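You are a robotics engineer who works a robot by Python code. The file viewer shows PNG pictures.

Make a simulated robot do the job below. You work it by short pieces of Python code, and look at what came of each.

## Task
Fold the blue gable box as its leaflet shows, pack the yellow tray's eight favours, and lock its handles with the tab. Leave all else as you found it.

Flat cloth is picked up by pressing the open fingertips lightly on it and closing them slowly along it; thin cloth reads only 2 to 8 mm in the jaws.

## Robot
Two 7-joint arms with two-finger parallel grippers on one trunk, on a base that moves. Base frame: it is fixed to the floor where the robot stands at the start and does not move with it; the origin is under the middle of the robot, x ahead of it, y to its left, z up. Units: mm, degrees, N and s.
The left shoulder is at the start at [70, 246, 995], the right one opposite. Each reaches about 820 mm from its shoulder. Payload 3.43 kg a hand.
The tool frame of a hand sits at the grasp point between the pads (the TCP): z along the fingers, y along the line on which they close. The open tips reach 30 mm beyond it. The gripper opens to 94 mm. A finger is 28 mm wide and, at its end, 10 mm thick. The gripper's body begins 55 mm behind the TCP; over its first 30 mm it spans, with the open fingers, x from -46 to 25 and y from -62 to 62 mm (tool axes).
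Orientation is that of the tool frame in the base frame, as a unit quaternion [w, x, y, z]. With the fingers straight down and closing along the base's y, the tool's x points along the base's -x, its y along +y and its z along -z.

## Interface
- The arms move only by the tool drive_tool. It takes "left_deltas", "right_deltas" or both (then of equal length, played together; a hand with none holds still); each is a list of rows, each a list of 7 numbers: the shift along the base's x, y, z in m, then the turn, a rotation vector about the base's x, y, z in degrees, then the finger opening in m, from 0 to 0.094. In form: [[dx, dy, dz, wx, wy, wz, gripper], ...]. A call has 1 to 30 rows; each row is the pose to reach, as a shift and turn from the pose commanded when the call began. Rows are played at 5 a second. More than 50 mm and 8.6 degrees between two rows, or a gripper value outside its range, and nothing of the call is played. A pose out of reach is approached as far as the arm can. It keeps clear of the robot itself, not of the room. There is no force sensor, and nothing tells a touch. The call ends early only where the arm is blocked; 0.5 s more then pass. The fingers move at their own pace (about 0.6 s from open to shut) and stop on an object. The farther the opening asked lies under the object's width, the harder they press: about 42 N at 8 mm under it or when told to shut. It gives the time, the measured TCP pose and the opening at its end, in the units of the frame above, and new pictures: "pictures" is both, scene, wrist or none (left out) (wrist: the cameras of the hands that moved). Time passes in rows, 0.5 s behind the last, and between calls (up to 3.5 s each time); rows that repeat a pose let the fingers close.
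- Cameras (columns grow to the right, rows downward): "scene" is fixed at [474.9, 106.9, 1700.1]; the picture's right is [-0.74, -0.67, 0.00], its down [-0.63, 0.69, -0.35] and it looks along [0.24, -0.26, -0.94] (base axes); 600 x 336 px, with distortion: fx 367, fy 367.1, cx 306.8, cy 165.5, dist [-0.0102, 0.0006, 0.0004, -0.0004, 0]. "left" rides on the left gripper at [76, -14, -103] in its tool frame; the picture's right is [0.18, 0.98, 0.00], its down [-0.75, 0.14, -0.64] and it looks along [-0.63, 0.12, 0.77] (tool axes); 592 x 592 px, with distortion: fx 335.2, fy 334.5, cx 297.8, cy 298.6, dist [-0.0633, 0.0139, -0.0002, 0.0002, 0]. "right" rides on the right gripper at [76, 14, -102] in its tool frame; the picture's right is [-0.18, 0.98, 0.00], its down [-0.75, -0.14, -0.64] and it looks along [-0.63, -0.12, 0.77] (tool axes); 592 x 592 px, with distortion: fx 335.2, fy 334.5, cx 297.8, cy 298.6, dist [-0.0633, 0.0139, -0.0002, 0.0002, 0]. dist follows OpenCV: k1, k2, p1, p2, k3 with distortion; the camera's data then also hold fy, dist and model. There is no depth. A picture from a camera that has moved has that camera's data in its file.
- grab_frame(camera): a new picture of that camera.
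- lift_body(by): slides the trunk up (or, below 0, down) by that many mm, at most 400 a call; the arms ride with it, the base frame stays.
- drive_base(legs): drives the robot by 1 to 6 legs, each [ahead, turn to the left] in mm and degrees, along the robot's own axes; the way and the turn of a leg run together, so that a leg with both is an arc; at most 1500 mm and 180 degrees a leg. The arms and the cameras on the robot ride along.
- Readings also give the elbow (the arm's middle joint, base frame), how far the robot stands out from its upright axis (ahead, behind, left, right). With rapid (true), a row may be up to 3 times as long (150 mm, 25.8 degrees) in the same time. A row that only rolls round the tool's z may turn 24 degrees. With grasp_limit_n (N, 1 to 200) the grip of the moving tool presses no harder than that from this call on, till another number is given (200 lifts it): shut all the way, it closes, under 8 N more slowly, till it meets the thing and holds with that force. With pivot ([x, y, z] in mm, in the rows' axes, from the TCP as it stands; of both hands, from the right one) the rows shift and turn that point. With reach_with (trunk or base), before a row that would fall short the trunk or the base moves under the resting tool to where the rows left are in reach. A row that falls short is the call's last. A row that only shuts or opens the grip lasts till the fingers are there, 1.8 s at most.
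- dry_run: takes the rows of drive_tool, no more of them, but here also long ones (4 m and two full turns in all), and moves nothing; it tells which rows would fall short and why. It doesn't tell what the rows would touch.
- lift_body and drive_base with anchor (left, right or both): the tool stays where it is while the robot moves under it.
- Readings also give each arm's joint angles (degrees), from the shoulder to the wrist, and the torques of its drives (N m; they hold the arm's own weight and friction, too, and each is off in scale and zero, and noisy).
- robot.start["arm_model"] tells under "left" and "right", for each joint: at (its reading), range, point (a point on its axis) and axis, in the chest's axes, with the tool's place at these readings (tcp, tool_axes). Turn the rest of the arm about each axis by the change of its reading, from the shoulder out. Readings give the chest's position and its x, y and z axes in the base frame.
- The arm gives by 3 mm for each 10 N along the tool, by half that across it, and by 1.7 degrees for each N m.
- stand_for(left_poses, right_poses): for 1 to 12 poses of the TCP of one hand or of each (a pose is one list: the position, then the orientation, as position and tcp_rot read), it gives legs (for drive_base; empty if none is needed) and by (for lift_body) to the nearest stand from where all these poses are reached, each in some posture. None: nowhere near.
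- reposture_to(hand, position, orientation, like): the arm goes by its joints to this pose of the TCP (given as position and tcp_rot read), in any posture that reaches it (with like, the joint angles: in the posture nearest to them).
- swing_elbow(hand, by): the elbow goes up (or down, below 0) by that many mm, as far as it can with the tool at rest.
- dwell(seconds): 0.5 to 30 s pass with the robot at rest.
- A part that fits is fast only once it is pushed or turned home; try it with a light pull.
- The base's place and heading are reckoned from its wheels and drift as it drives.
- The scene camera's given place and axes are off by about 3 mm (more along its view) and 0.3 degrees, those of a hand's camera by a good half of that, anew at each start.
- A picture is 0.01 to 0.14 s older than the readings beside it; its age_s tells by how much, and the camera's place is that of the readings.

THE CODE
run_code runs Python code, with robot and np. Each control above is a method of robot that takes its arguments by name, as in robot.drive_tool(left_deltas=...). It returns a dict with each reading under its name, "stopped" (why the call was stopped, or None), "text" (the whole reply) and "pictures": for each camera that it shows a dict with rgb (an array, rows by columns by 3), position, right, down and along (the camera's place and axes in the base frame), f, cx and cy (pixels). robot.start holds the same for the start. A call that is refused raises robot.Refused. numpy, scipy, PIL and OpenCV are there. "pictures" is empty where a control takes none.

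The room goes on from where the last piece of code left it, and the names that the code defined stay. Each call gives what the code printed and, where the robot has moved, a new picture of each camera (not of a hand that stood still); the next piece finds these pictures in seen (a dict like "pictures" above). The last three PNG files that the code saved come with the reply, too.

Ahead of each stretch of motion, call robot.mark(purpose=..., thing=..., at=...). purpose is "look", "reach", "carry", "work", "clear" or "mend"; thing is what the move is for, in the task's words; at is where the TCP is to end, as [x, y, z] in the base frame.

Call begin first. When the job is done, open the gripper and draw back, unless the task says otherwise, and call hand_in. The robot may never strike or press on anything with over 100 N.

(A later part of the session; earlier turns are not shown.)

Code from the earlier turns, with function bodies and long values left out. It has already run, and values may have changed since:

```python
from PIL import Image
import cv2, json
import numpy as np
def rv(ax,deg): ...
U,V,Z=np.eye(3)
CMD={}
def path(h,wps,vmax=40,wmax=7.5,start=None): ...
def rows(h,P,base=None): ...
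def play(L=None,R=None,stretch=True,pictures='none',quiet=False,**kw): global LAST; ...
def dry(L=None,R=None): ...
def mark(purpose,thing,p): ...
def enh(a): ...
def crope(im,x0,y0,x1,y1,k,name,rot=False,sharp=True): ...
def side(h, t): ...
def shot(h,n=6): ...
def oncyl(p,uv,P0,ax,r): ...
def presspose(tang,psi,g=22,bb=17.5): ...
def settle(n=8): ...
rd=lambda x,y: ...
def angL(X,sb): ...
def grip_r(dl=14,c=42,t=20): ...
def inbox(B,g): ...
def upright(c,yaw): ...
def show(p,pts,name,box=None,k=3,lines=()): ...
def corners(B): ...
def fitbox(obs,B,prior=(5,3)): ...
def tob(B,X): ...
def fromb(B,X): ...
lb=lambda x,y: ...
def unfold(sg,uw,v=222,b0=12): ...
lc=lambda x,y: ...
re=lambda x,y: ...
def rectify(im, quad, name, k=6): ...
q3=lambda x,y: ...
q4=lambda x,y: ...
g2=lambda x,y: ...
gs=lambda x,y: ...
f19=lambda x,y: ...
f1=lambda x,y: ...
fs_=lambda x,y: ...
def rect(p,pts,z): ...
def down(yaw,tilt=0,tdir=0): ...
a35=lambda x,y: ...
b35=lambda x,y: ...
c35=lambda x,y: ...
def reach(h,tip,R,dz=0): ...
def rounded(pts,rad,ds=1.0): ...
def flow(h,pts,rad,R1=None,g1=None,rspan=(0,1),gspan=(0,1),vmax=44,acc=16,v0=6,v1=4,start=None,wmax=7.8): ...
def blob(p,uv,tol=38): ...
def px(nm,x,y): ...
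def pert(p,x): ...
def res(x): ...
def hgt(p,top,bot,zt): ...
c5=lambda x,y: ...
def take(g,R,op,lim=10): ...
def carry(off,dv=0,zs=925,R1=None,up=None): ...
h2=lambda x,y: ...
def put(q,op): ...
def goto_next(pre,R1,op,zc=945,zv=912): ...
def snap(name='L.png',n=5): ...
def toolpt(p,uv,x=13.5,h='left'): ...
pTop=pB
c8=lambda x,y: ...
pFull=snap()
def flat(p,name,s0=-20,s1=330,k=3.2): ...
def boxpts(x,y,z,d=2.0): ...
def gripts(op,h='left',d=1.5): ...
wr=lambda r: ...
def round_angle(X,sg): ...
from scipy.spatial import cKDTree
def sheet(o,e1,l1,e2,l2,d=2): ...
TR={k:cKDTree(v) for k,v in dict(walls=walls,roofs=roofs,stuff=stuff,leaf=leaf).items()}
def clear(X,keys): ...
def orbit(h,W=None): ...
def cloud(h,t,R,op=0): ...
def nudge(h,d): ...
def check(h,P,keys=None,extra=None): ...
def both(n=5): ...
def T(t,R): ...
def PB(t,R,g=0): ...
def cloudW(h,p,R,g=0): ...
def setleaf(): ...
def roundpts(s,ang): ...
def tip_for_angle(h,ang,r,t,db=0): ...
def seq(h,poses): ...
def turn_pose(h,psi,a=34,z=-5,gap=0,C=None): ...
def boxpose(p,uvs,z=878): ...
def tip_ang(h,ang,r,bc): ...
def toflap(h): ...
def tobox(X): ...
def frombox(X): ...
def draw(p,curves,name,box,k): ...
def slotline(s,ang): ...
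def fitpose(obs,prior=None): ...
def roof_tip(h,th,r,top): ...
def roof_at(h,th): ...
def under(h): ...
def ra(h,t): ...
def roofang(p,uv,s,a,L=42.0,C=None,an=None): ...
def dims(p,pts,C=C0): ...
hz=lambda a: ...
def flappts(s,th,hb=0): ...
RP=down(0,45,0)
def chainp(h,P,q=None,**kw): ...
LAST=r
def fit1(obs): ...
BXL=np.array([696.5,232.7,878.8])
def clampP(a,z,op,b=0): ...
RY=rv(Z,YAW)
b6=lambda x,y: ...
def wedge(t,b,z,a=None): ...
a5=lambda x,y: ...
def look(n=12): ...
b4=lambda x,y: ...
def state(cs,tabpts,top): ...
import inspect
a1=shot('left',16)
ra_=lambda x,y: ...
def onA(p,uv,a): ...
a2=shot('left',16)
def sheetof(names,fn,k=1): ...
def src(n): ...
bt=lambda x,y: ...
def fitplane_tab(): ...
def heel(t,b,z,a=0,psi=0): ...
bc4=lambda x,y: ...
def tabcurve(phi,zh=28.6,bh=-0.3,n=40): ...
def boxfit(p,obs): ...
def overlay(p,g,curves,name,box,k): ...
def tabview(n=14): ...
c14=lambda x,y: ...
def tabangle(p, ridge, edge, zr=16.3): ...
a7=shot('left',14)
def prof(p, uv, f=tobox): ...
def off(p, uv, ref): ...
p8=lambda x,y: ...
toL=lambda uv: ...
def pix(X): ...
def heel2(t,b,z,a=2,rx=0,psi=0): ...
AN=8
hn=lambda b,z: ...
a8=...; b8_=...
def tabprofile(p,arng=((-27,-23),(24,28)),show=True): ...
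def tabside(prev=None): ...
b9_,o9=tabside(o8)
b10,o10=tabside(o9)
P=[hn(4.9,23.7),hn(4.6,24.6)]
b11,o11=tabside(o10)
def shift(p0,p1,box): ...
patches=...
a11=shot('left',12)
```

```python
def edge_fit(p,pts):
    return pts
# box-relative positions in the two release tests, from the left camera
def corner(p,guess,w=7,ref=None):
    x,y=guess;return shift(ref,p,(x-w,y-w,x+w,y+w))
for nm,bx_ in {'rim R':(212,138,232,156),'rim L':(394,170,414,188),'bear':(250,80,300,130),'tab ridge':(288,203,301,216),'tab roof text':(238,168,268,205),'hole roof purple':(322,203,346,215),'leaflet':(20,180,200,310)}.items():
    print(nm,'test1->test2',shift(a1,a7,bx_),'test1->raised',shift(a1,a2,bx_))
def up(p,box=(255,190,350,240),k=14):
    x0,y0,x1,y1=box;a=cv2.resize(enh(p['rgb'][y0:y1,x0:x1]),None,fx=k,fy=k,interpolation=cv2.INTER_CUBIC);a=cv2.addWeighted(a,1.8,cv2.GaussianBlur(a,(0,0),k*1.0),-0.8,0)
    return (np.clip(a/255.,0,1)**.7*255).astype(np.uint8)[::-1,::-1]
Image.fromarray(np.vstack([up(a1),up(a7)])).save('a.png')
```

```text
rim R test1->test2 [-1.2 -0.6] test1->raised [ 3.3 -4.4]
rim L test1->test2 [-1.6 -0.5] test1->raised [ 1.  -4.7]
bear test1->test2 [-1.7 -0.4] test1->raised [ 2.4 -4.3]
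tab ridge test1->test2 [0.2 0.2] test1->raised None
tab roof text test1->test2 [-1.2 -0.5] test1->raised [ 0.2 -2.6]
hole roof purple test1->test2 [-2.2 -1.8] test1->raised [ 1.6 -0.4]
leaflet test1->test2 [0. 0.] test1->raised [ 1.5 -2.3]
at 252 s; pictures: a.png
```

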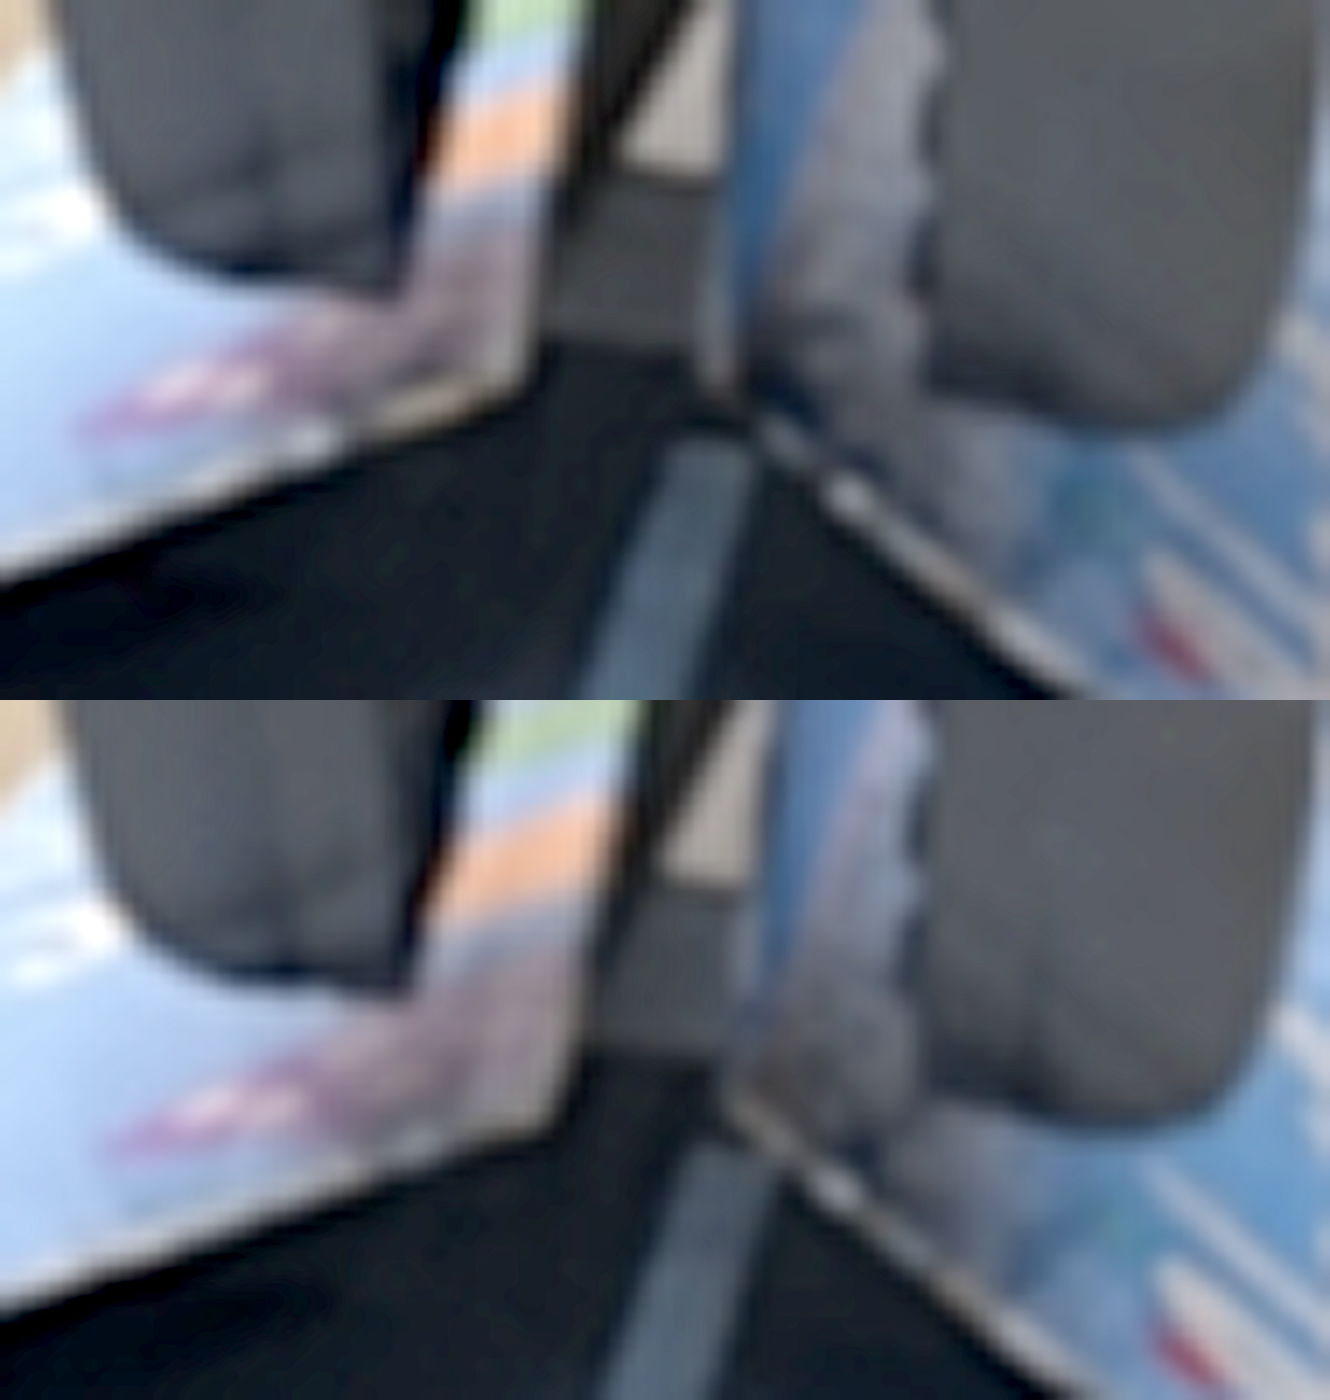

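```python
P=[hn(7.8,25.0),hn(8.0,28.0),hn(5.8,29.8),hn(3.9,28.8),hn(3.8,26.6),hn(3.4,24.8),hn(2.8,23.4),hn(2.8,23.4)]
r=robot.dry_run(right_deltas=rows('right',P));print(r['text'])
mark('work','locking tab',P[-1][0])
play(R=P)
b12,o12=tabside(o9);print(LAST['right_joint torques'])
a12=shot('left',10);print('left cam: wall',shift(a8,a12,(240,40,390,150)),'leaflet',shift(a8,a12,(20,180,200,310)))
```

```text
every row is in reach
t 253.9 chest z 1255.4
right at [707.7 254.5 928.4] err [-0.8 -1.3  1.9] rot err [0.3 0.1 0. ] w 0.1 q [102.7, -20.9, 26.3, 52.8, -12.2, -82.4, 167.4]
view 51.6
heel [ 7.3  1.6 25.2] left err [ 0.3 -1.1 -0.1]
[15.32, 3.5, 1.64, -6.82, -0.2, -0.16, 0.01]
left cam: wall [0.2 0.1] leaflet [0.1 0.5]
at 254 s; pictures: scene, a.png
```

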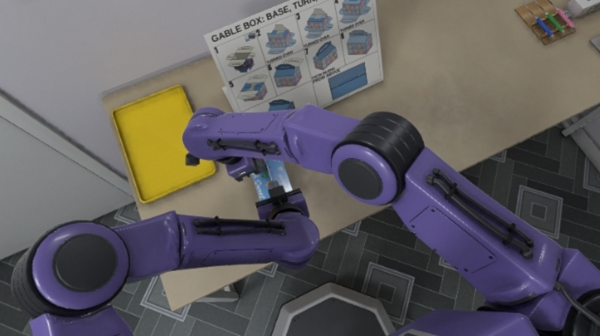

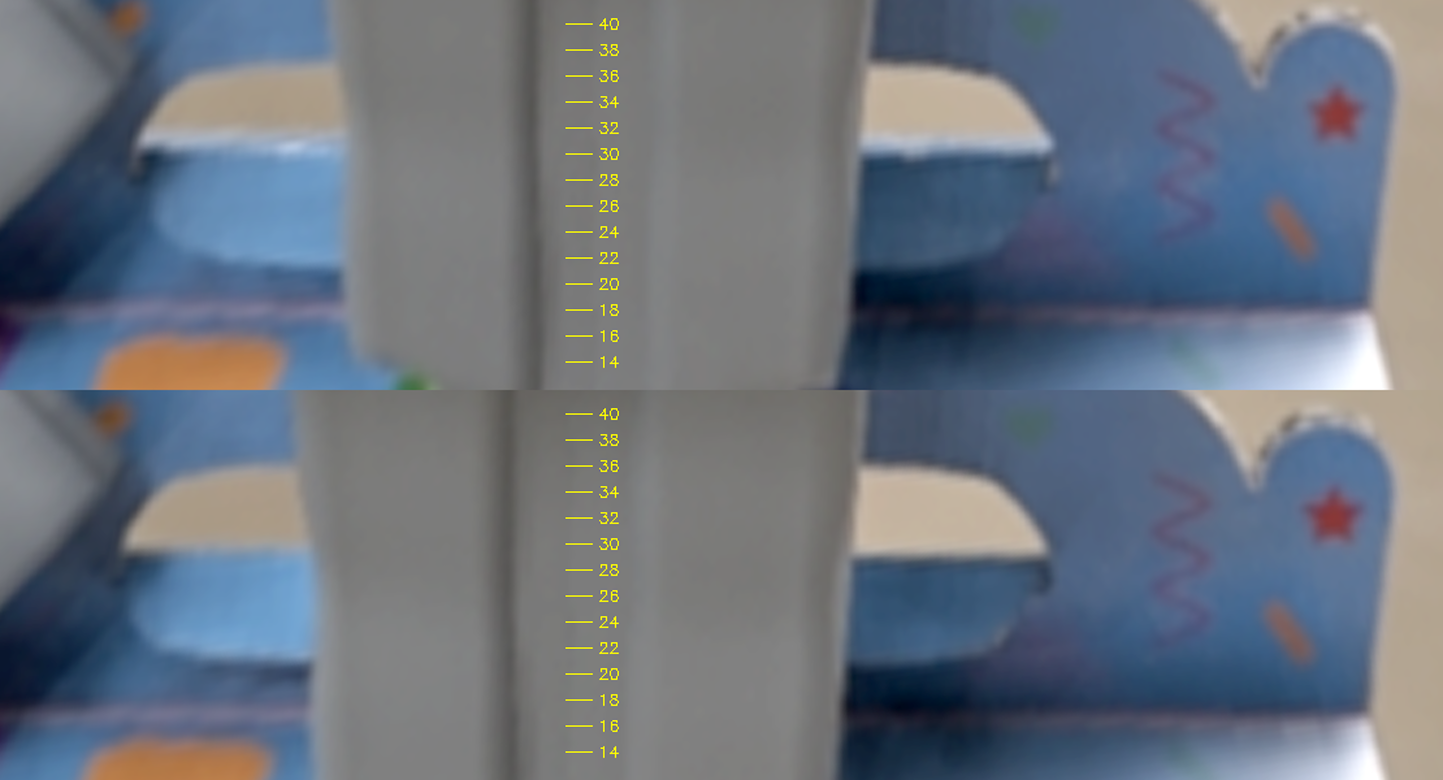

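```python
Rr_=[hn(4.5,25.8),heel2(-16,8,30,AN,4),heel2(-12,12,35,AN,3),heel2(-9,14,38,AN,2)]
p=clampP(-55.5,19.5,14)
L=[CMD['left']]*2+[clampP(-55.5,17.8,5),clampP(-55.5,18.6,10),p]
mark('clear','handles and locking tab',p[0])
play(L=L,R=Rr_,stretch=False)
a13=shot('left',14);b13=shot('right',14)
Image.fromarray(np.vstack([up(a7),up(a13)])).save('a.png')
crope(b13['rgb'],140,110,480,330,4,'b.png')
```

```text
t 255.3 chest z 1257.9
left at [631.1 239.7 929. ] err [ 1.4  0.1 -0.1] rot err [ 0.3 -0.  -0.2] w 14.2 q [102.9, 0.5, 46.0, 110.6, 16.0, 77.0, -71.8]
right at [707.4 262.8 944.7] err [-0.8 -0.3  0.4] rot err [0.  0.2 0.2] w 0.1 q [108.7, -15.0, 31.2, 63.7, -17.6, -70.0, 163.9]
at 255 s; pictures: scene, right, left, a.png, b.png
```

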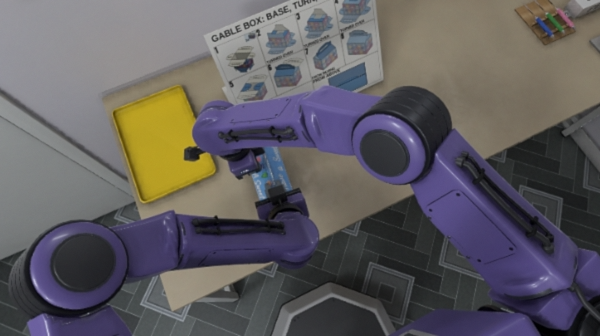

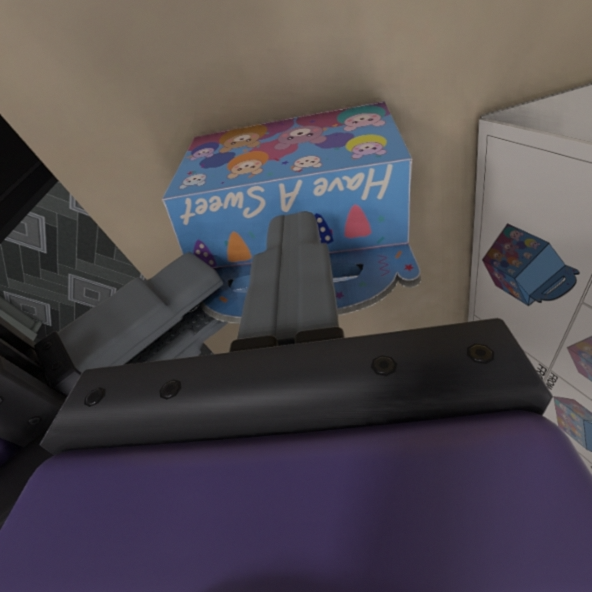

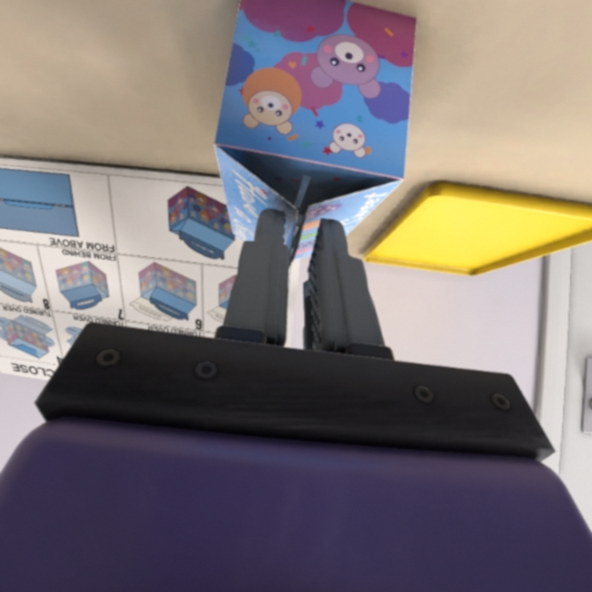

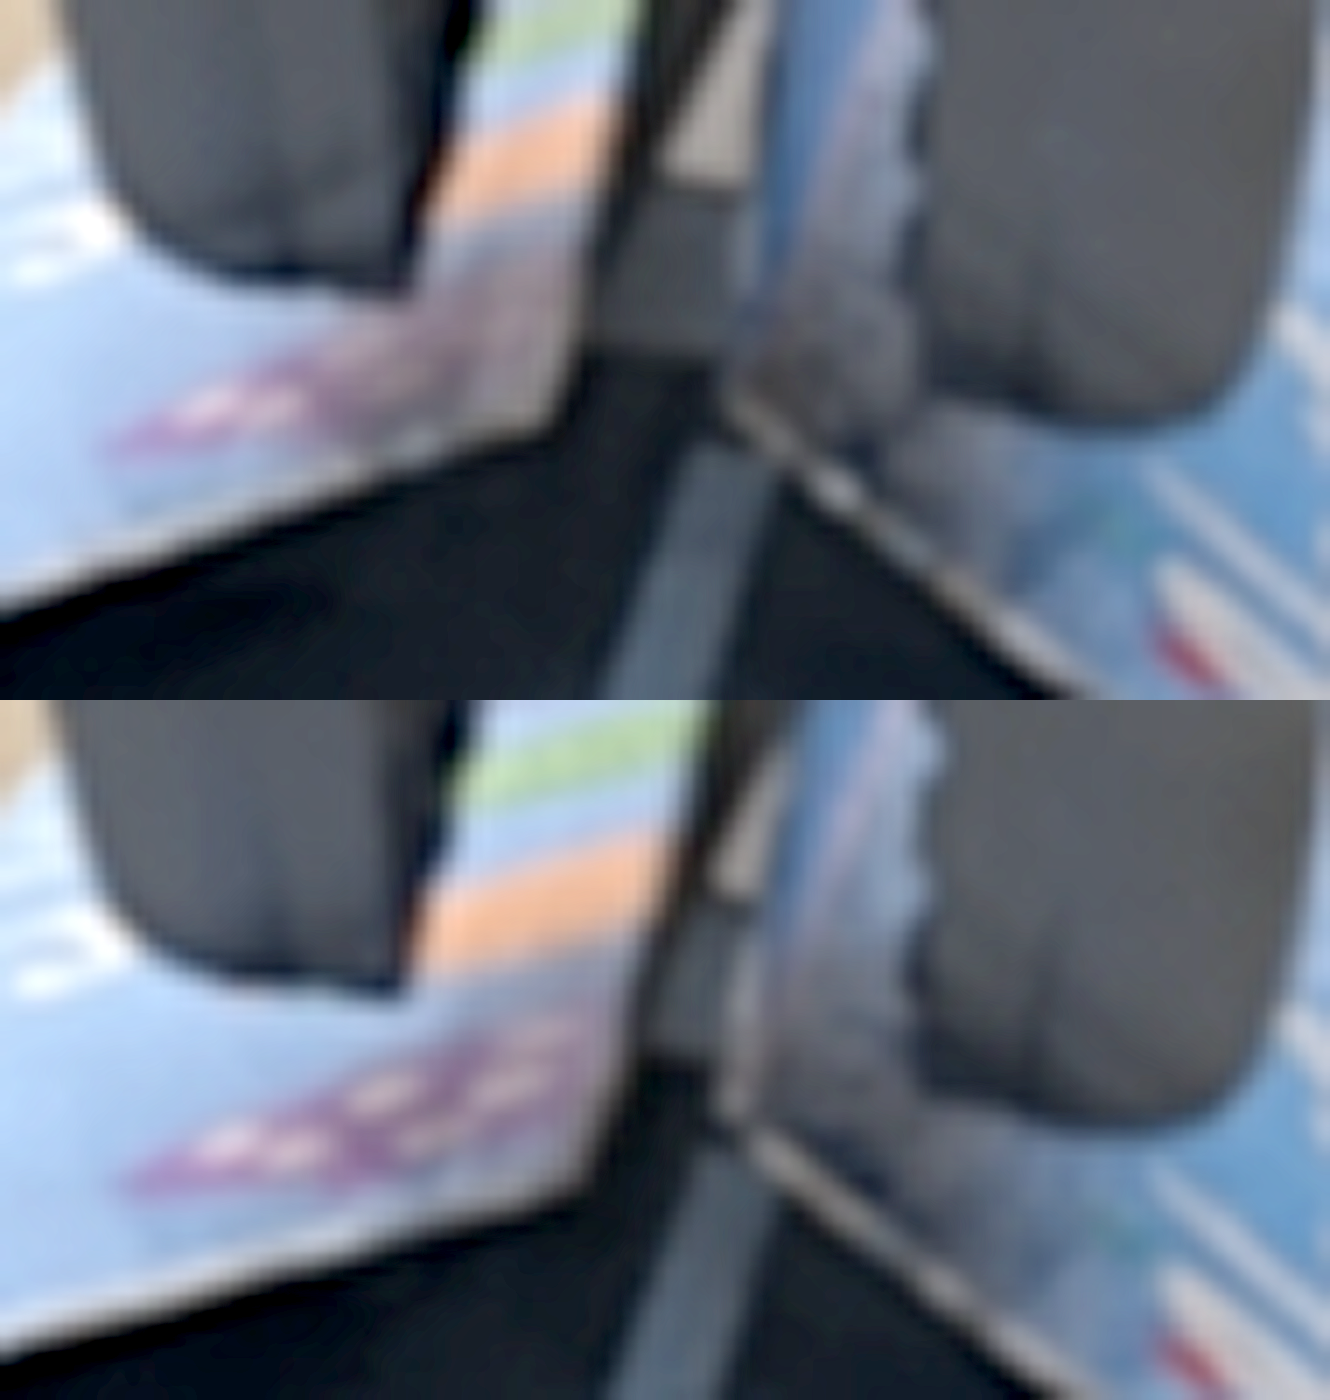

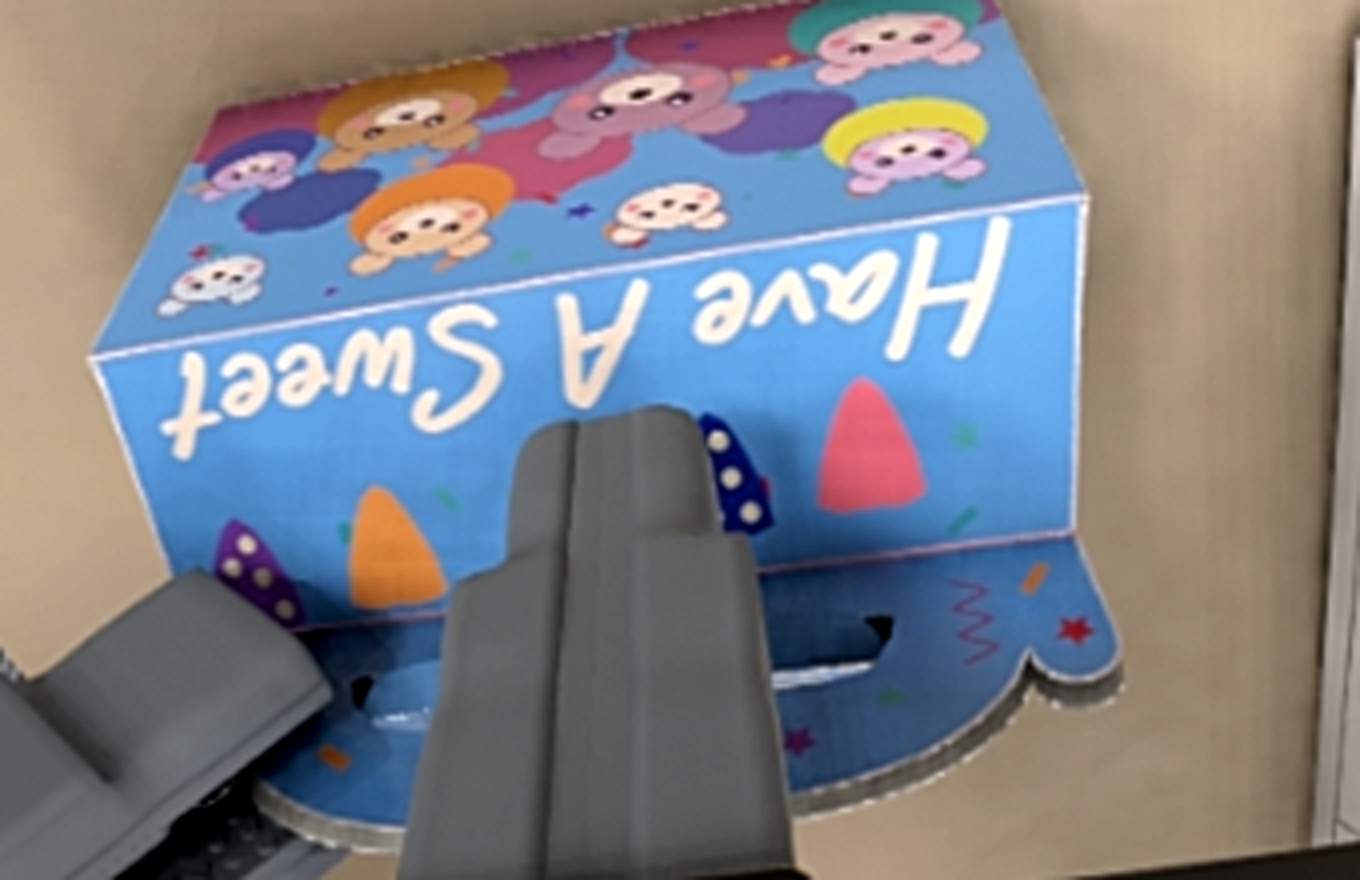

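```python
Image.fromarray(cv2.resize(enh(pFull['rgb']),None,fx=2,fy=2,interpolation=cv2.INTER_CUBIC)).save('a.png')
crope(pTop['rgb'],130,0,520,400,3,'b.png')
S_=TR['stuff'].data;print('stuff',S_.min(0),S_.max(0),len(S_))
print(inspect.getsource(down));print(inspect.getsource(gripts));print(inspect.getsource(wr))
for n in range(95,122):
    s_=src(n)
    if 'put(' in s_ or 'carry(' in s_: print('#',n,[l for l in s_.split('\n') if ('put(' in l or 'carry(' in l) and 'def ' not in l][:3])
```

```text
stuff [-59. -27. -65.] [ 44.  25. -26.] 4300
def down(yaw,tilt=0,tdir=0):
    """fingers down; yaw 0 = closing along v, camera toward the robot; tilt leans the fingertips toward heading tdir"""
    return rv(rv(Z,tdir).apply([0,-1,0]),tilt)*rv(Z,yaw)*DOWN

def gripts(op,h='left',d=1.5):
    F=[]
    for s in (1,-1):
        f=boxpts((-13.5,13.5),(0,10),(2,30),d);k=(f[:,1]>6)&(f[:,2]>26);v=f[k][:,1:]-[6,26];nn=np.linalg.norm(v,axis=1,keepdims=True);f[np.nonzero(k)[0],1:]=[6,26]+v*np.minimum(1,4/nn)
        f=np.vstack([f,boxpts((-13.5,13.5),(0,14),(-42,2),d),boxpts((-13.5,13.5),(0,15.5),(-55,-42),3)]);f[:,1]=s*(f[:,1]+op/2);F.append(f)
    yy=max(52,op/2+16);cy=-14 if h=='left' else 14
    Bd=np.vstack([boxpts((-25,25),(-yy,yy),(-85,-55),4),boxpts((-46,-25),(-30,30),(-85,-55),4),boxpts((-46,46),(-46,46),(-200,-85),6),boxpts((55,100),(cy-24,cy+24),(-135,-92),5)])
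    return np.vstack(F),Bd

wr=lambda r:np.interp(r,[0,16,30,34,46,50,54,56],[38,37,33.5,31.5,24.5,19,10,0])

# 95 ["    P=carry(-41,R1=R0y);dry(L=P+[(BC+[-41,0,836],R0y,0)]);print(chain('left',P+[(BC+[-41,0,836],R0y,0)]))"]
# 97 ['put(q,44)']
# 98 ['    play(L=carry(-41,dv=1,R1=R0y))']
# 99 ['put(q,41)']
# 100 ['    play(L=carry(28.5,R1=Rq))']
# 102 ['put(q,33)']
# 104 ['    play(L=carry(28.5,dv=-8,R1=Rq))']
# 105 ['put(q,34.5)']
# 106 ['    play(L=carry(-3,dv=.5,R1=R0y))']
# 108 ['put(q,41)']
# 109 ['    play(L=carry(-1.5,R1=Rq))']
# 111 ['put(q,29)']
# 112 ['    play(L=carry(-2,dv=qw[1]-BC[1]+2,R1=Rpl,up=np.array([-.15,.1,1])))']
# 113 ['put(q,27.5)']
at 255 s; pictures: a.png, b.png
```

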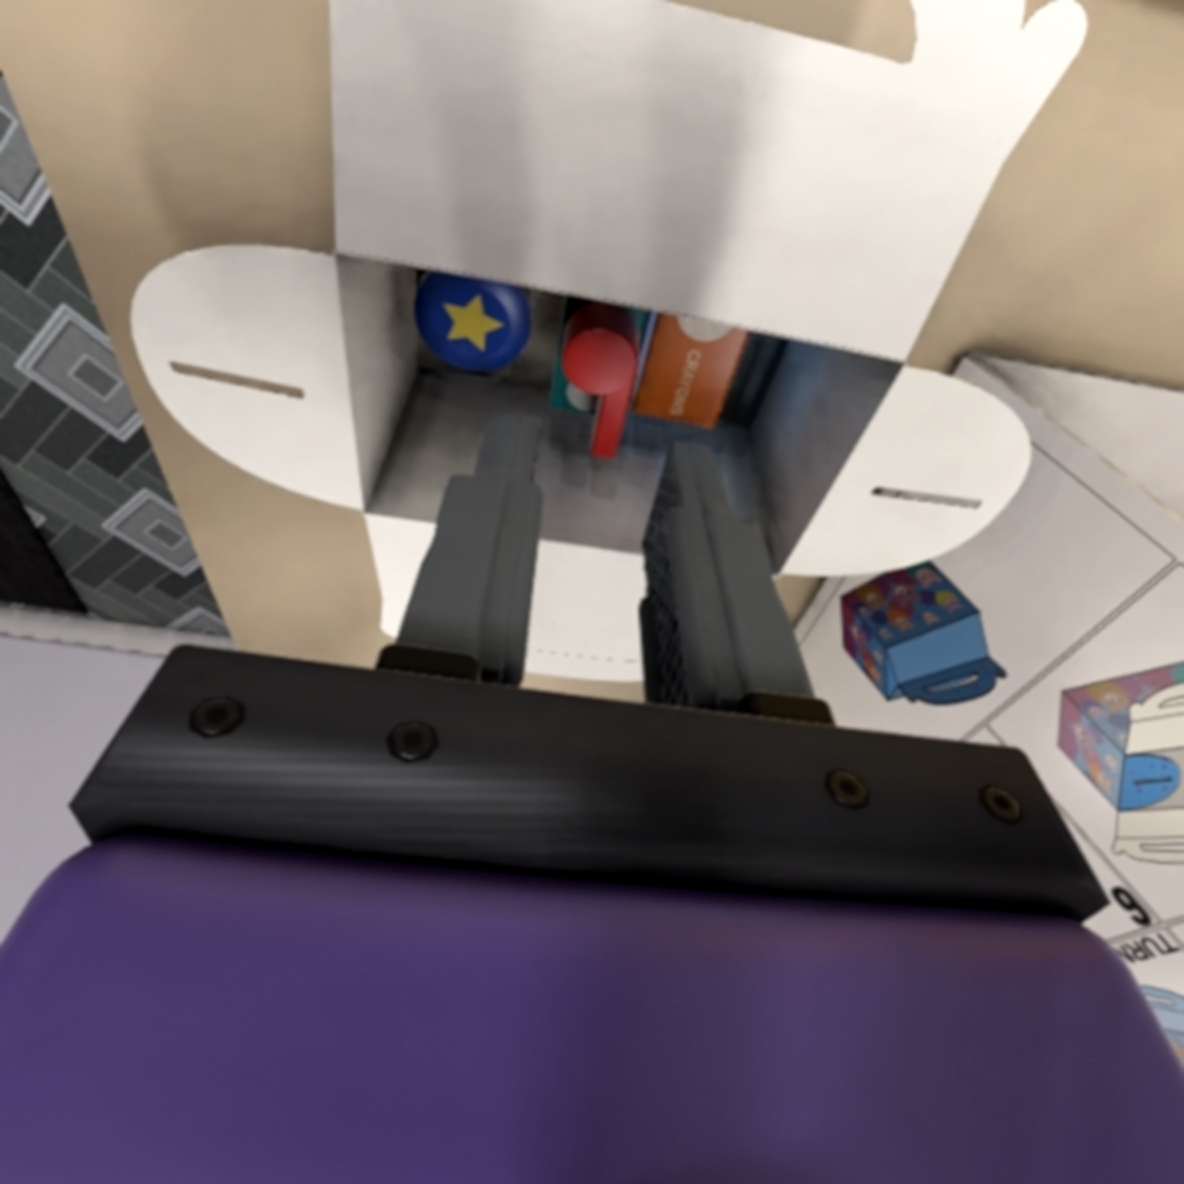

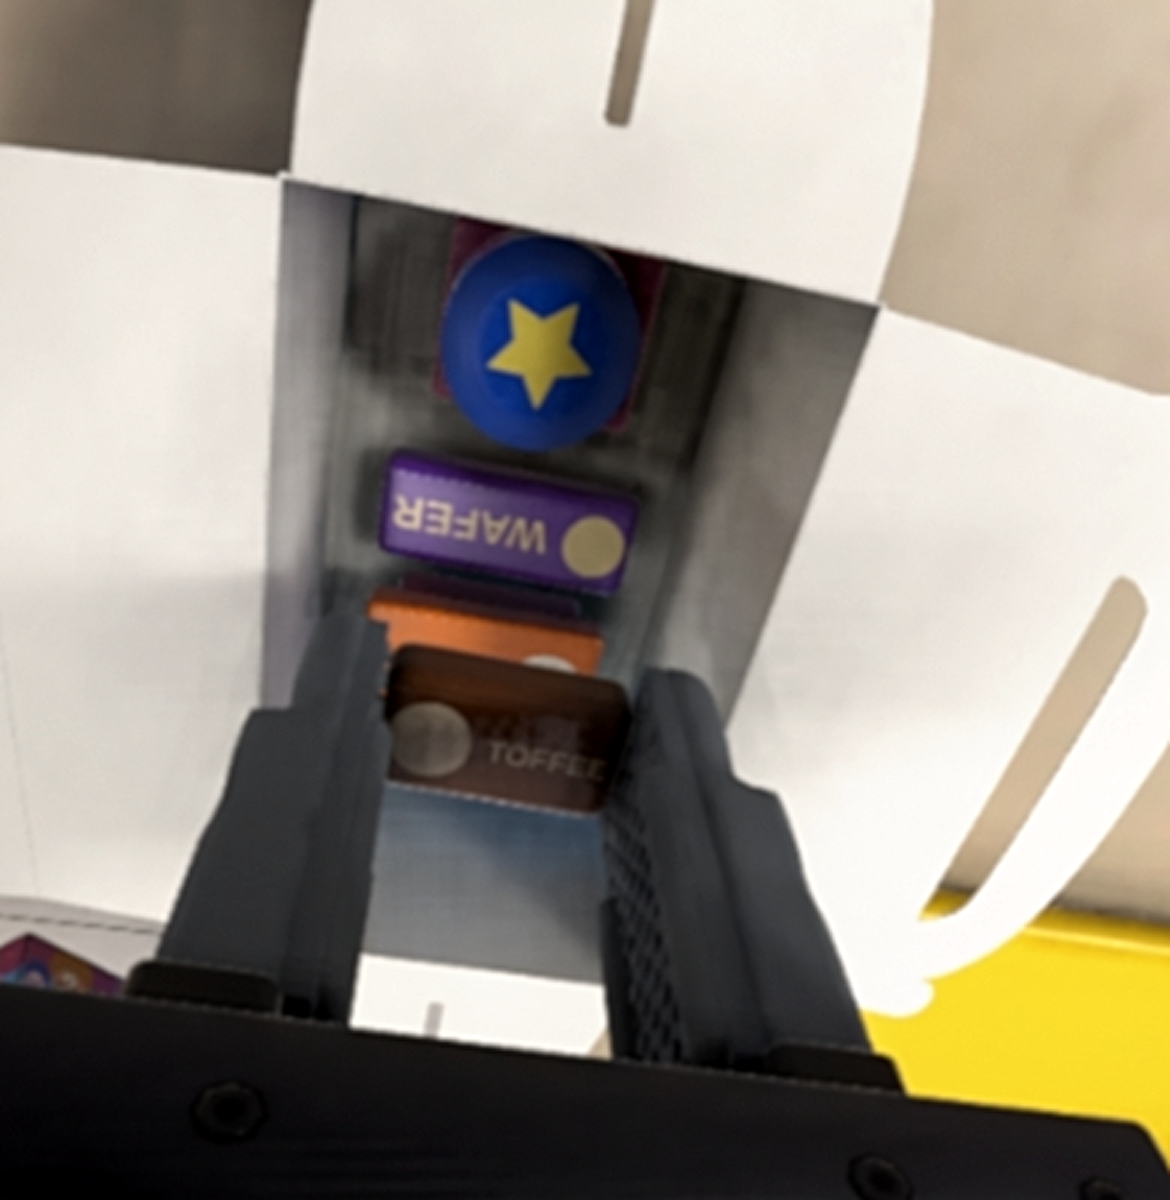

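```python
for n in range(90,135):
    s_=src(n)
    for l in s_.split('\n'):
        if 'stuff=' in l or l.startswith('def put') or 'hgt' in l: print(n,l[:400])
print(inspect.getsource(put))
for s in (-1,1):
    for ang in (140,146,150,154,158,162,166,170):
        t=np.radians(ang);P=np.array([[s*(63.5-r*np.sin(t)),w*wr(r),r*np.cos(t)] for r in np.arange(20,56.1,1) for w in np.linspace(-1,1,15)])
        print(s,ang,P[-1].round(),TR['stuff'].query(P)[0].min().round(1),end=' | ')
    print()
```

```text
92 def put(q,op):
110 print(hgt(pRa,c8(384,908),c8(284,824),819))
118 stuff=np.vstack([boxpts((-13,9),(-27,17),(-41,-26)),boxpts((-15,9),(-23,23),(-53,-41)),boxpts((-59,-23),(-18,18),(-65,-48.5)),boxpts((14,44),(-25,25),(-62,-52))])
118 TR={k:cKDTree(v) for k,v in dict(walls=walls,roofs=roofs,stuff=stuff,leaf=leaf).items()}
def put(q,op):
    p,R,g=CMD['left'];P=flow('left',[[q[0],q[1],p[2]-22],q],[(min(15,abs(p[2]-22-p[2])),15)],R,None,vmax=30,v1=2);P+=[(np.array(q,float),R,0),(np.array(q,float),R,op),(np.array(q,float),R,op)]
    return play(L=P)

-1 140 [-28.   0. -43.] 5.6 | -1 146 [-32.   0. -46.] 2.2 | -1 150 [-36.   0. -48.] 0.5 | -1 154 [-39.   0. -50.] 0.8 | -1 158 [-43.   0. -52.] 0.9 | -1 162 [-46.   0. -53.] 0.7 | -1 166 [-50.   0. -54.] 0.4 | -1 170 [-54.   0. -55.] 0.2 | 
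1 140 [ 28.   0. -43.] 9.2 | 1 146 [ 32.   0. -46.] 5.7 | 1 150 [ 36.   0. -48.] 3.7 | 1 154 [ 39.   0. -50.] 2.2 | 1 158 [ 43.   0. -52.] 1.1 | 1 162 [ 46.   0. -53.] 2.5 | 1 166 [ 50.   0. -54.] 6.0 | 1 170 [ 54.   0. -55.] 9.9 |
at 255 s; pictures: none, as the robot has not moved
```

```python
from scipy.optimize import minimize
def sect(q):
    tT,tH,cT,cH,ph=np.radians(q)
    rT=np.array([-38.75+42*np.sin(tT),42*np.cos(tT)]);rH=np.array([38.75-42*np.sin(tH),42*np.cos(tH)])
    uT=np.array([np.sin(tT-cT),np.cos(tT-cT)]);uH=np.array([-np.sin(tH-cH),np.cos(tH-cH)])
    nT=np.array([uT[1],-uT[0]]);nH=np.array([-uH[1],uH[0]])       # inward normals
    hg=rT+12*uT;w=tT-cT+ph;ut=np.array([np.sin(w),np.cos(w)]);nt=np.array([ut[1],-ut[0]])  # underside normal
    E=rH+10.7*uH-.25*nH
    g=[(E-hg)@nt-.25];s=[(E-hg)@ut]
    tpT=rT+37.5*uT;tpH=rH+37.5*uH
    if (tpT-tpH)@(uT+uH)<0: g.append((tpT-rH)@nH-.5);s.append((tpT-rH)@uH)
    else: g.append((tpH-rT)@nT-.5);s.append(75-(tpH-rT)@uT)
    if (rT-rH)@(uT+uH)>0: g.append((rT-rH)@nH-.5);s.append((rT-rH)@uH)
    else: g.append((rH-rT)@nT-.5);s.append(-(rH-rT)@uT)
    return np.array(g),np.array(s),-((hg+7.6*ut-rH)@nH)-.25,(rT+rH)[1]/2+(rT+18*uT)[1]*.0
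KS=np.array([1/44,1/44,.95/38,.95/38,.57/8])
def settle2(rest,mu,n=400):
    q=np.array([66.4,66.4,66.4,66.4,rest[4]]);rest=np.array(rest,float);N=np.zeros(3);grav=np.array([.03,.03,0,0,0])
    def jac(q):
        g,s,*_=sect(q);J=[sect(q+1e-4*np.eye(5)[i]) for i in range(5)]
        return g,s,np.array([(j[0]-g)/1e-4 for j in J]).T,np.array([(j[1]-s)/1e-4 for j in J]).T
    F=np.zeros(3);c=np.array([1,1,1,1,.2])*0.5
    for it in range(n):
        g,s,Jg,Js=jac(q);tau=-KS*(q-rest)+grav;Mi=1/(c+KS);Jg=Jg*57.3;Js=Js*57.3
        v=Mi*(tau+Jg.T@N+Js.T@F)
        for k in range(60):
            for i in range(3):
                d=max(-N[i],-(g[i]*57.3+Jg[i]@v)/(Jg[i]@(Mi*Jg[i])));N[i]+=d;v+=Mi*Jg[i]*d
                d=np.clip(F[i]-(Js[i]@v)/(Js[i]@(Mi*Js[i])),-mu*N[i],mu*N[i])-F[i];F[i]+=d;v+=Mi*Js[i]*d
        q=q+v;rest[4]=min(rest[4],q[4]+8)
        g,s,dep,_=sect(q)
        if s[0]>7.5: return None
        if np.abs(v).max()<4e-4 and it>10: break
    return q.round().astype(int).tolist(),round(s[0],1),round(dep,1)
import time;t0=time.time()
for nm,r4 in (('as is',(20,20,28,28)),('tab roof creased, handles 66',(52,20,66,66)),('same, handles 75',(52,20,75,75)),('same, handles 58',(52,20,58,58)),('both roofs, handles 55',(52,52,55,55))):
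    for mu in (.3,.5):
        print(nm,mu,[(ph,settle2(r4+(ph,),mu,250)) for ph in (125,135,145)])
print(time.time()-t0)
```

```text
as is 0.3 [(125, None), (135, None), (145, None)]
as is 0.5 [(125, None), (135, None), (145, None)]
tab roof creased, handles 66 0.3 [(125, None), (135, None), (145, ([62, 65, 63, 60, 143], np.float64(3.9), np.float64(2.2)))]
tab roof creased, handles 66 0.5 [(125, None), (135, ([64, 65, 64, 63, 134], np.float64(2.6), np.float64(3.7))), (145, ([66, 66, 67, 66, 141], np.float64(1.5), np.float64(4.0)))]
same, handles 75 0.3 [(125, None), (135, None), (145, ([66, 67, 67, 66, 144], np.float64(1.6), np.float64(3.7)))]
same, handles 75 0.5 [(125, None), (135, ([66, 66, 66, 66, 134], np.float64(1.5), np.float64(4.5))), (145, ([66, 66, 67, 66, 140], np.float64(1.5), np.float64(4.1)))]
same, handles 58 0.3 [(125, None), (135, ([56, 61, 57, 52, 133], np.float64(6.6), np.float64(0.9))), (145, ([58, 63, 60, 55, 142], np.float64(6.1), np.float64(1.0)))]
same, handles 58 0.5 [(125, ([57, 60, 56, 53, 123], np.float64(5.6), np.float64(1.6))), (135, ([60, 63, 61, 58, 133], np.float64(4.2), np.float64(2.5))), (145, ([66, 66, 67, 66, 141], np.float64(1.5), np.float64(4.0)))]
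both roofs, handles 55 0.3 [(125, None), (135, ([55, 61, 54, 53, 135], np.float64(7.4), np.float64(0.3))), (145, None)]
both roofs, handles 55 0.5 [(125, None), (135, ([56, 62, 55, 54, 134], np.float64(6.5), np.float64(0.9))), (145, ([66, 66, 66, 66, 141], np.float64(1.5), np.float64(4.1)))]
9.723444700241089
at 255 s; pictures: none, as the robot has not moved
```

```python
t0=time.time()
def minphi(r4,mu):
    lo,hi=110,165;best=None
    for k in range(4):
        m=(lo+hi)/2;o=settle2(tuple(r4)+(m,),mu,220)
        if o is None or o[1]>6.5: lo=m
        else: hi=m;best=o
    return round(hi),best and (best[0],float(best[1]),float(best[2]))
for mu in (.3,.45,.6,.75): print('as is',mu,minphi((20,20,28,28),mu))
for r4 in ((52,20,62,62),(52,20,70,70),(52,20,85,85),(52,20,45,85),(52,20,55,75),(52,20,75,55),(52,20,28,100),(52,52,80,80),(52,52,100,100),(20,20,100,100)):
    print(r4,[(mu,minphi(r4,mu)) for mu in (.3,.45)])
print(time.time()-t0)
o13=tabprofile(b13);Image.fromarray(cv2.resize(o13,None,fx=1.3,fy=1.3,interpolation=cv2.INTER_CUBIC)).save('a.png')
crope(a13['rgb'],275,215,330,285,18,'b.png',rot=True)
```

```text
as is 0.3 (165, None)
as is 0.45 (165, None)
as is 0.6 (141, ([66, 66, 66, 66, 137], 1.5, 4.3))
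as is 0.75 (134, ([65, 65, 65, 65, 130], 1.7, 4.6))
(52, 20, 62, 62) [(0.3, (134, ([58, 62, 58, 55, 133], 5.5, 1.5))), (0.45, (127, ([59, 61, 58, 55, 126], 4.9, 2.1)))]
(52, 20, 70, 70) [(0.3, (141, ([63, 65, 63, 61, 140], 3.3, 2.8))), (0.45, (134, ([63, 65, 64, 62, 133], 2.7, 3.6)))]
(52, 20, 85, 85) [(0.3, (144, ([66, 67, 67, 66, 143], 1.6, 3.8))), (0.45, (138, ([66, 66, 67, 67, 137], 1.6, 4.4)))]
(52, 20, 45, 85) [(0.3, (127, ([60, 64, 41, 78, 126], 4.3, 2.6))), (0.45, (120, ([60, 63, 41, 78, 119], 3.9, 3.2)))]
(52, 20, 55, 75) [(0.3, (131, ([60, 64, 51, 68, 129], 4.1, 2.7))), (0.45, (124, ([61, 63, 51, 69, 123], 3.6, 3.4)))]
(52, 20, 75, 55) [(0.3, (148, ([59, 63, 71, 47, 146], 5.3, 1.3))), (0.45, (138, ([60, 62, 70, 47, 136], 4.8, 2.0)))]
(52, 20, 28, 100) [(0.3, (120, ([59, 65, 27, 94, 118], 5.4, 2.0))), (0.45, (113, ([59, 64, 27, 94, 112], 5.0, 2.5)))]
(52, 52, 80, 80) [(0.3, (151, ([66, 67, 66, 66, 150], 1.9, 3.1))), (0.45, (144, ([66, 66, 66, 66, 141], 1.5, 4.1)))]
(52, 52, 100, 100) [(0.3, (144, ([66, 67, 66, 66, 142], 1.5, 3.9))), (0.45, (138, ([66, 66, 67, 67, 136], 1.6, 4.5)))]
(20, 20, 100, 100) [(0.3, (165, None)), (0.45, (148, ([66, 66, 66, 66, 141], 1.5, 4.0)))]
46.259966135025024
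view 42.7
at 255 s; pictures: a.png, b.png
```

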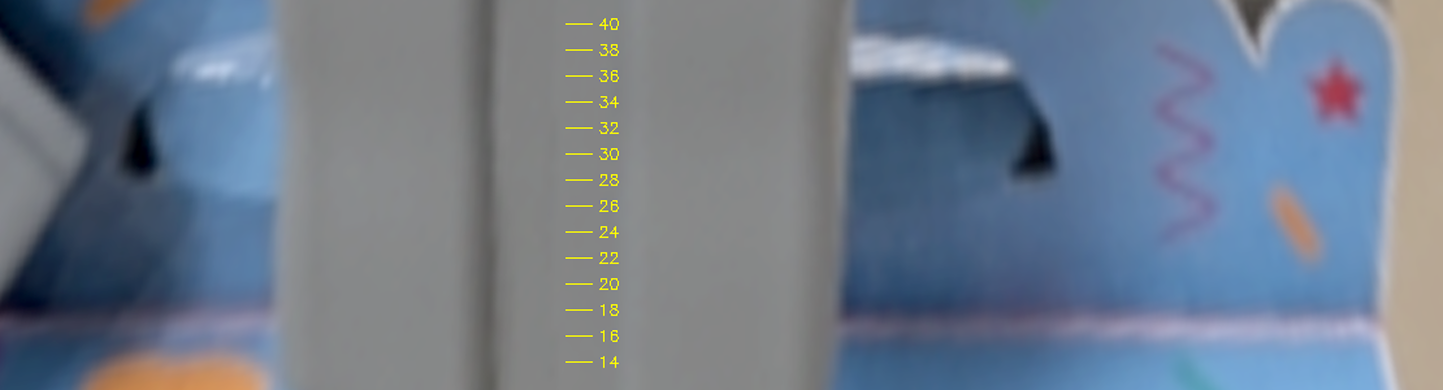

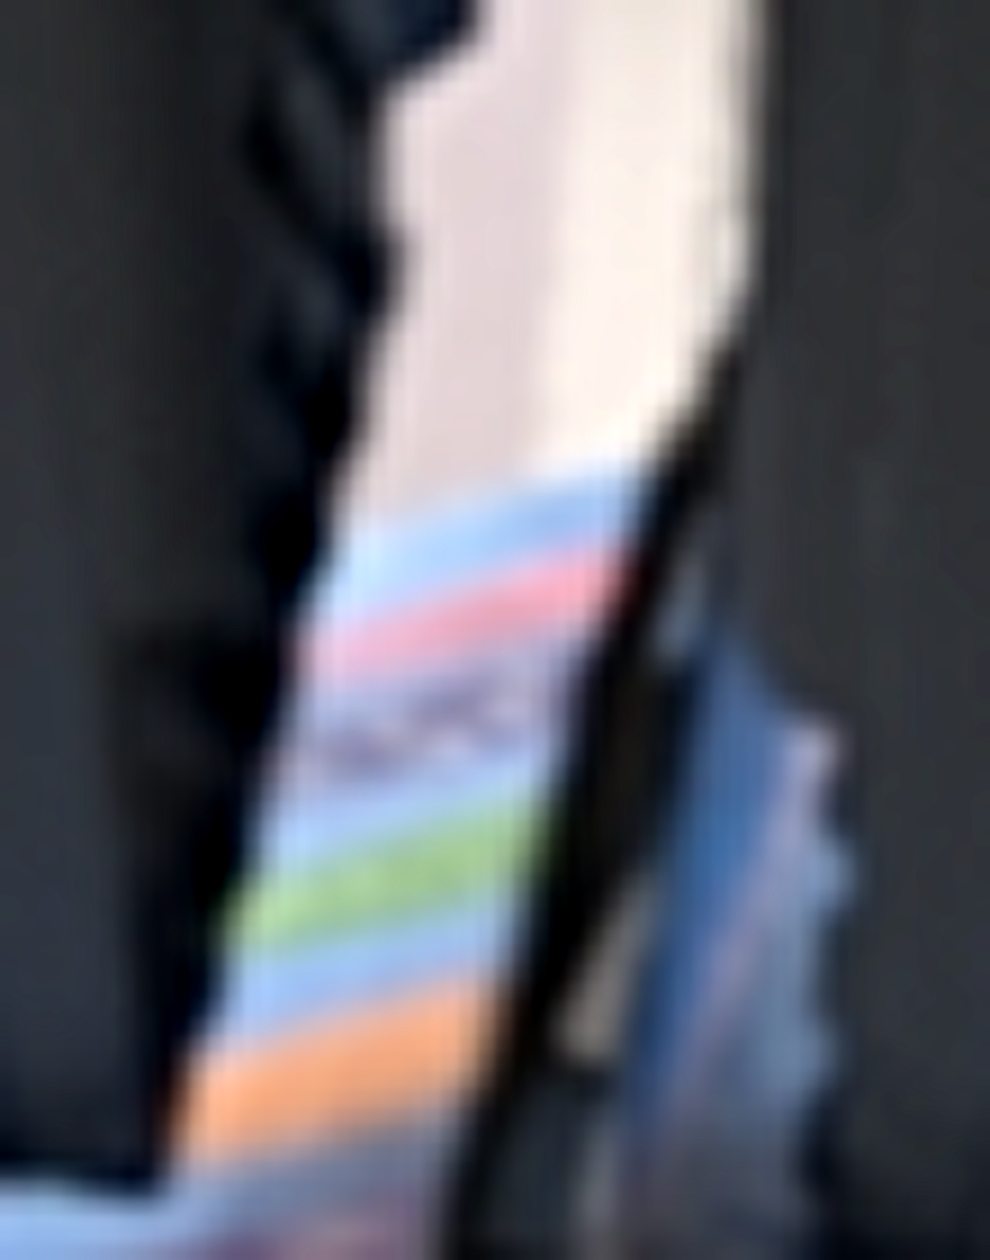

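```python
def pinch(s,th,lam,op=0,back=0,a0=-40,h0=17):
    t=np.radians(th);l=np.radians(lam);R=RY*rv(U,-s*lam)*RP
    c=np.array([a0,s*(38.75-42*np.sin(t))+s*h0*np.sin(l),42*np.cos(t)+h0*np.cos(l)])
    return (BXL+RY.apply(c)-R.apply([13.5,0,30+back]),R,op)
TR['roofs']=cKDTree(np.vstack([flappts(1,20,28),flappts(-1,20,28)]))
rel=[clampP(-55.5,23,20),clampP(-55.5,27.5,29),clampP(-56,31.5,40),clampP(-57,35,52),clampP(-59,39,64),clampP(-61,47,72,1)]
pre=pinch(1,20,8,30,back=30)
L1_=rel+flow('left',[clampP(-64,76,0,3)[0],pre[0]],[(18,14)],pre[1],30,rspan=(.5,1),gspan=(.45,.95),start=rel[-1],v0=9,vmax=16)
park=PB([25,-85,52],side('right',42))
R1_=flow('right',[heel2(-5,18,100,12)[0],PB([22,-55,105],side('right',20))[0],park[0]],[(35,30),(30,30)],park[1],0,rspan=(35,-5),vmax=30)
Lw=[CMD['left']]*3+L1_;n=max(len(Lw),len(R1_));Lw+=[Lw[-1]]*(n-len(Lw));Rw_=R1_+[R1_[-1]]*(n-len(R1_))
for l_,r_ in zip(Lw,Rw_):
    XL_=np.vstack(cloudW('left',*l_));XR_=np.vstack(cloudW('right',*r_))
    print(tobox(l_[0]+l_[1].apply([13.5,0,30])).round(),round(l_[2]),clear(XL_,['roofs']),'|',tobox(r_[0]+r_[1].apply([0,0,30])).round(),clear(XR_,['roofs','leaf']),'hands',cKDTree(XL_).query(XR_)[0].min().round())
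dry(R=R1_)
fut=[pinch(1,20,8),pinch(1,30,22),pinch(1,45,38),pinch(1,63,50),pinch(1,20,50),pinch(1,20,50,30,30),pinch(-1,20,8,30,40),pinch(-1,20,8),pinch(-1,60,0),pinch(-1,100,0)]
F_=path('left',fut,start=L1_[-1]);dry(L=L1_+F_)
XR_=np.vstack(cloudW('right',*park));print([cKDTree(XR_).query(np.vstack(cloudW('left',*x)))[0].min().round() for x in fut])
```

```text
[-55.   1.  20.] 14 {'roofs': 4.3} | [ 9. 28. 49.] {'roofs': 0.4, 'leaf': 162.5} hands 36.0
[-55.   1.  20.] 14 {'roofs': 4.3} | [10. 28. 74.] {'roofs': 0.6, 'leaf': 174.1} hands 52.0
[-55.   1.  20.] 14 {'roofs': 4.3} | [12. 22. 92.] {'roofs': 15.8, 'leaf': 181.8} hands 65.0
[-55.   1.  23.] 20 {'roofs': 1.8} | [ 14.   7. 100.] {'roofs': 26.2, 'leaf': 184.0} hands 69.0
[-55.   1.  28.] 29 {'roofs': 0.4} | [ 16. -11. 101.] {'roofs': 24.5, 'leaf': 184.7} hands 67.0
[-55.   1.  32.] 40 {'roofs': 0.2} | [ 19. -28. 103.] {'roofs': 26.5, 'leaf': 184.7} hands 69.0
[-56.   1.  35.] 52 {'roofs': 0.3} | [ 21. -45. 101.] {'roofs': 30.3, 'leaf': 182.6} hands 69.0
[-58.   1.  39.] 64 {'roofs': 3.5} | [ 22. -60.  91.] {'roofs': 29.8, 'leaf': 176.5} hands 66.0
[-60.   2.  47.] 72 {'roofs': 6.2} | [ 24. -71.  73.] {'roofs': 32.2, 'leaf': 164.7} hands 62.0
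[-62.   2.  58.] 72 {'roofs': 6.3} | [ 25. -80.  59.] {'roofs': 41.6, 'leaf': 155.6} hands 66.0
[-63.   6.  70.] 72 {'roofs': 9.9} | [ 25. -85.  52.] {'roofs': 47.2, 'leaf': 151.9} hands 75.0
[-62.  14.  76.] 55 {'roofs': 18.1} | [ 25. -85.  52.] {'roofs': 47.2, 'leaf': 151.9} hands 88.0
[-61.  24.  77.] 36 {'roofs': 20.5} | [ 25. -85.  52.] {'roofs': 47.2, 'leaf': 151.9} hands 103.0
[-61.  30.  77.] 30 {'roofs': 21.6} | [ 25. -85.  52.] {'roofs': 47.2, 'leaf': 151.9} hands 110.0
right 11 every row is in reach
left 33 every row is in reach
[np.float64(105.0), np.float64(107.0), np.float64(106.0), np.float64(105.0), np.float64(123.0), np.float64(140.0), np.float64(73.0), np.float64(55.0), np.float64(75.0), np.float64(85.0)]
at 255 s; pictures: scene
```

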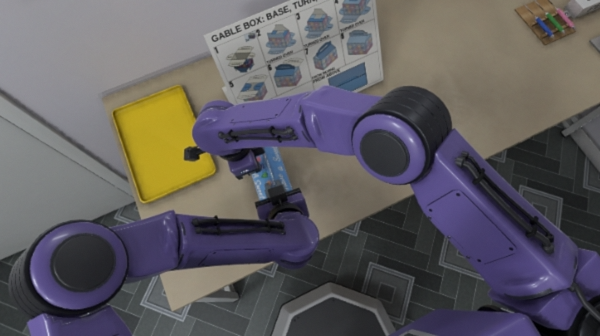

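```python
mark('mend','handle with the hole',L1_[-1][0])
play(L=[CMD['left']]*3+L1_,R=R1_,stretch=False)
settle(4)
a14,b14=both(12)
```

```text
t 258.7 chest z 1255.0
left at [628.3 273.  987.4] err [ 0.8 -1.   0.8] rot err [ 0.1 -0.2 -0.3] w 30.2 q [110.8, 15.5, 48.4, 124.1, 13.7, 72.6, -69.1]
right at [709.5 124.6 953.2] err [-0.4 -0.4  0.1] rot err [0.1 0.2 0.3] w 0.1 q [100.2, 43.8, 49.4, 91.6, -19.8, -39.8, 110.1]
at 259 s; pictures: scene, right, left, L.png, R.png
```

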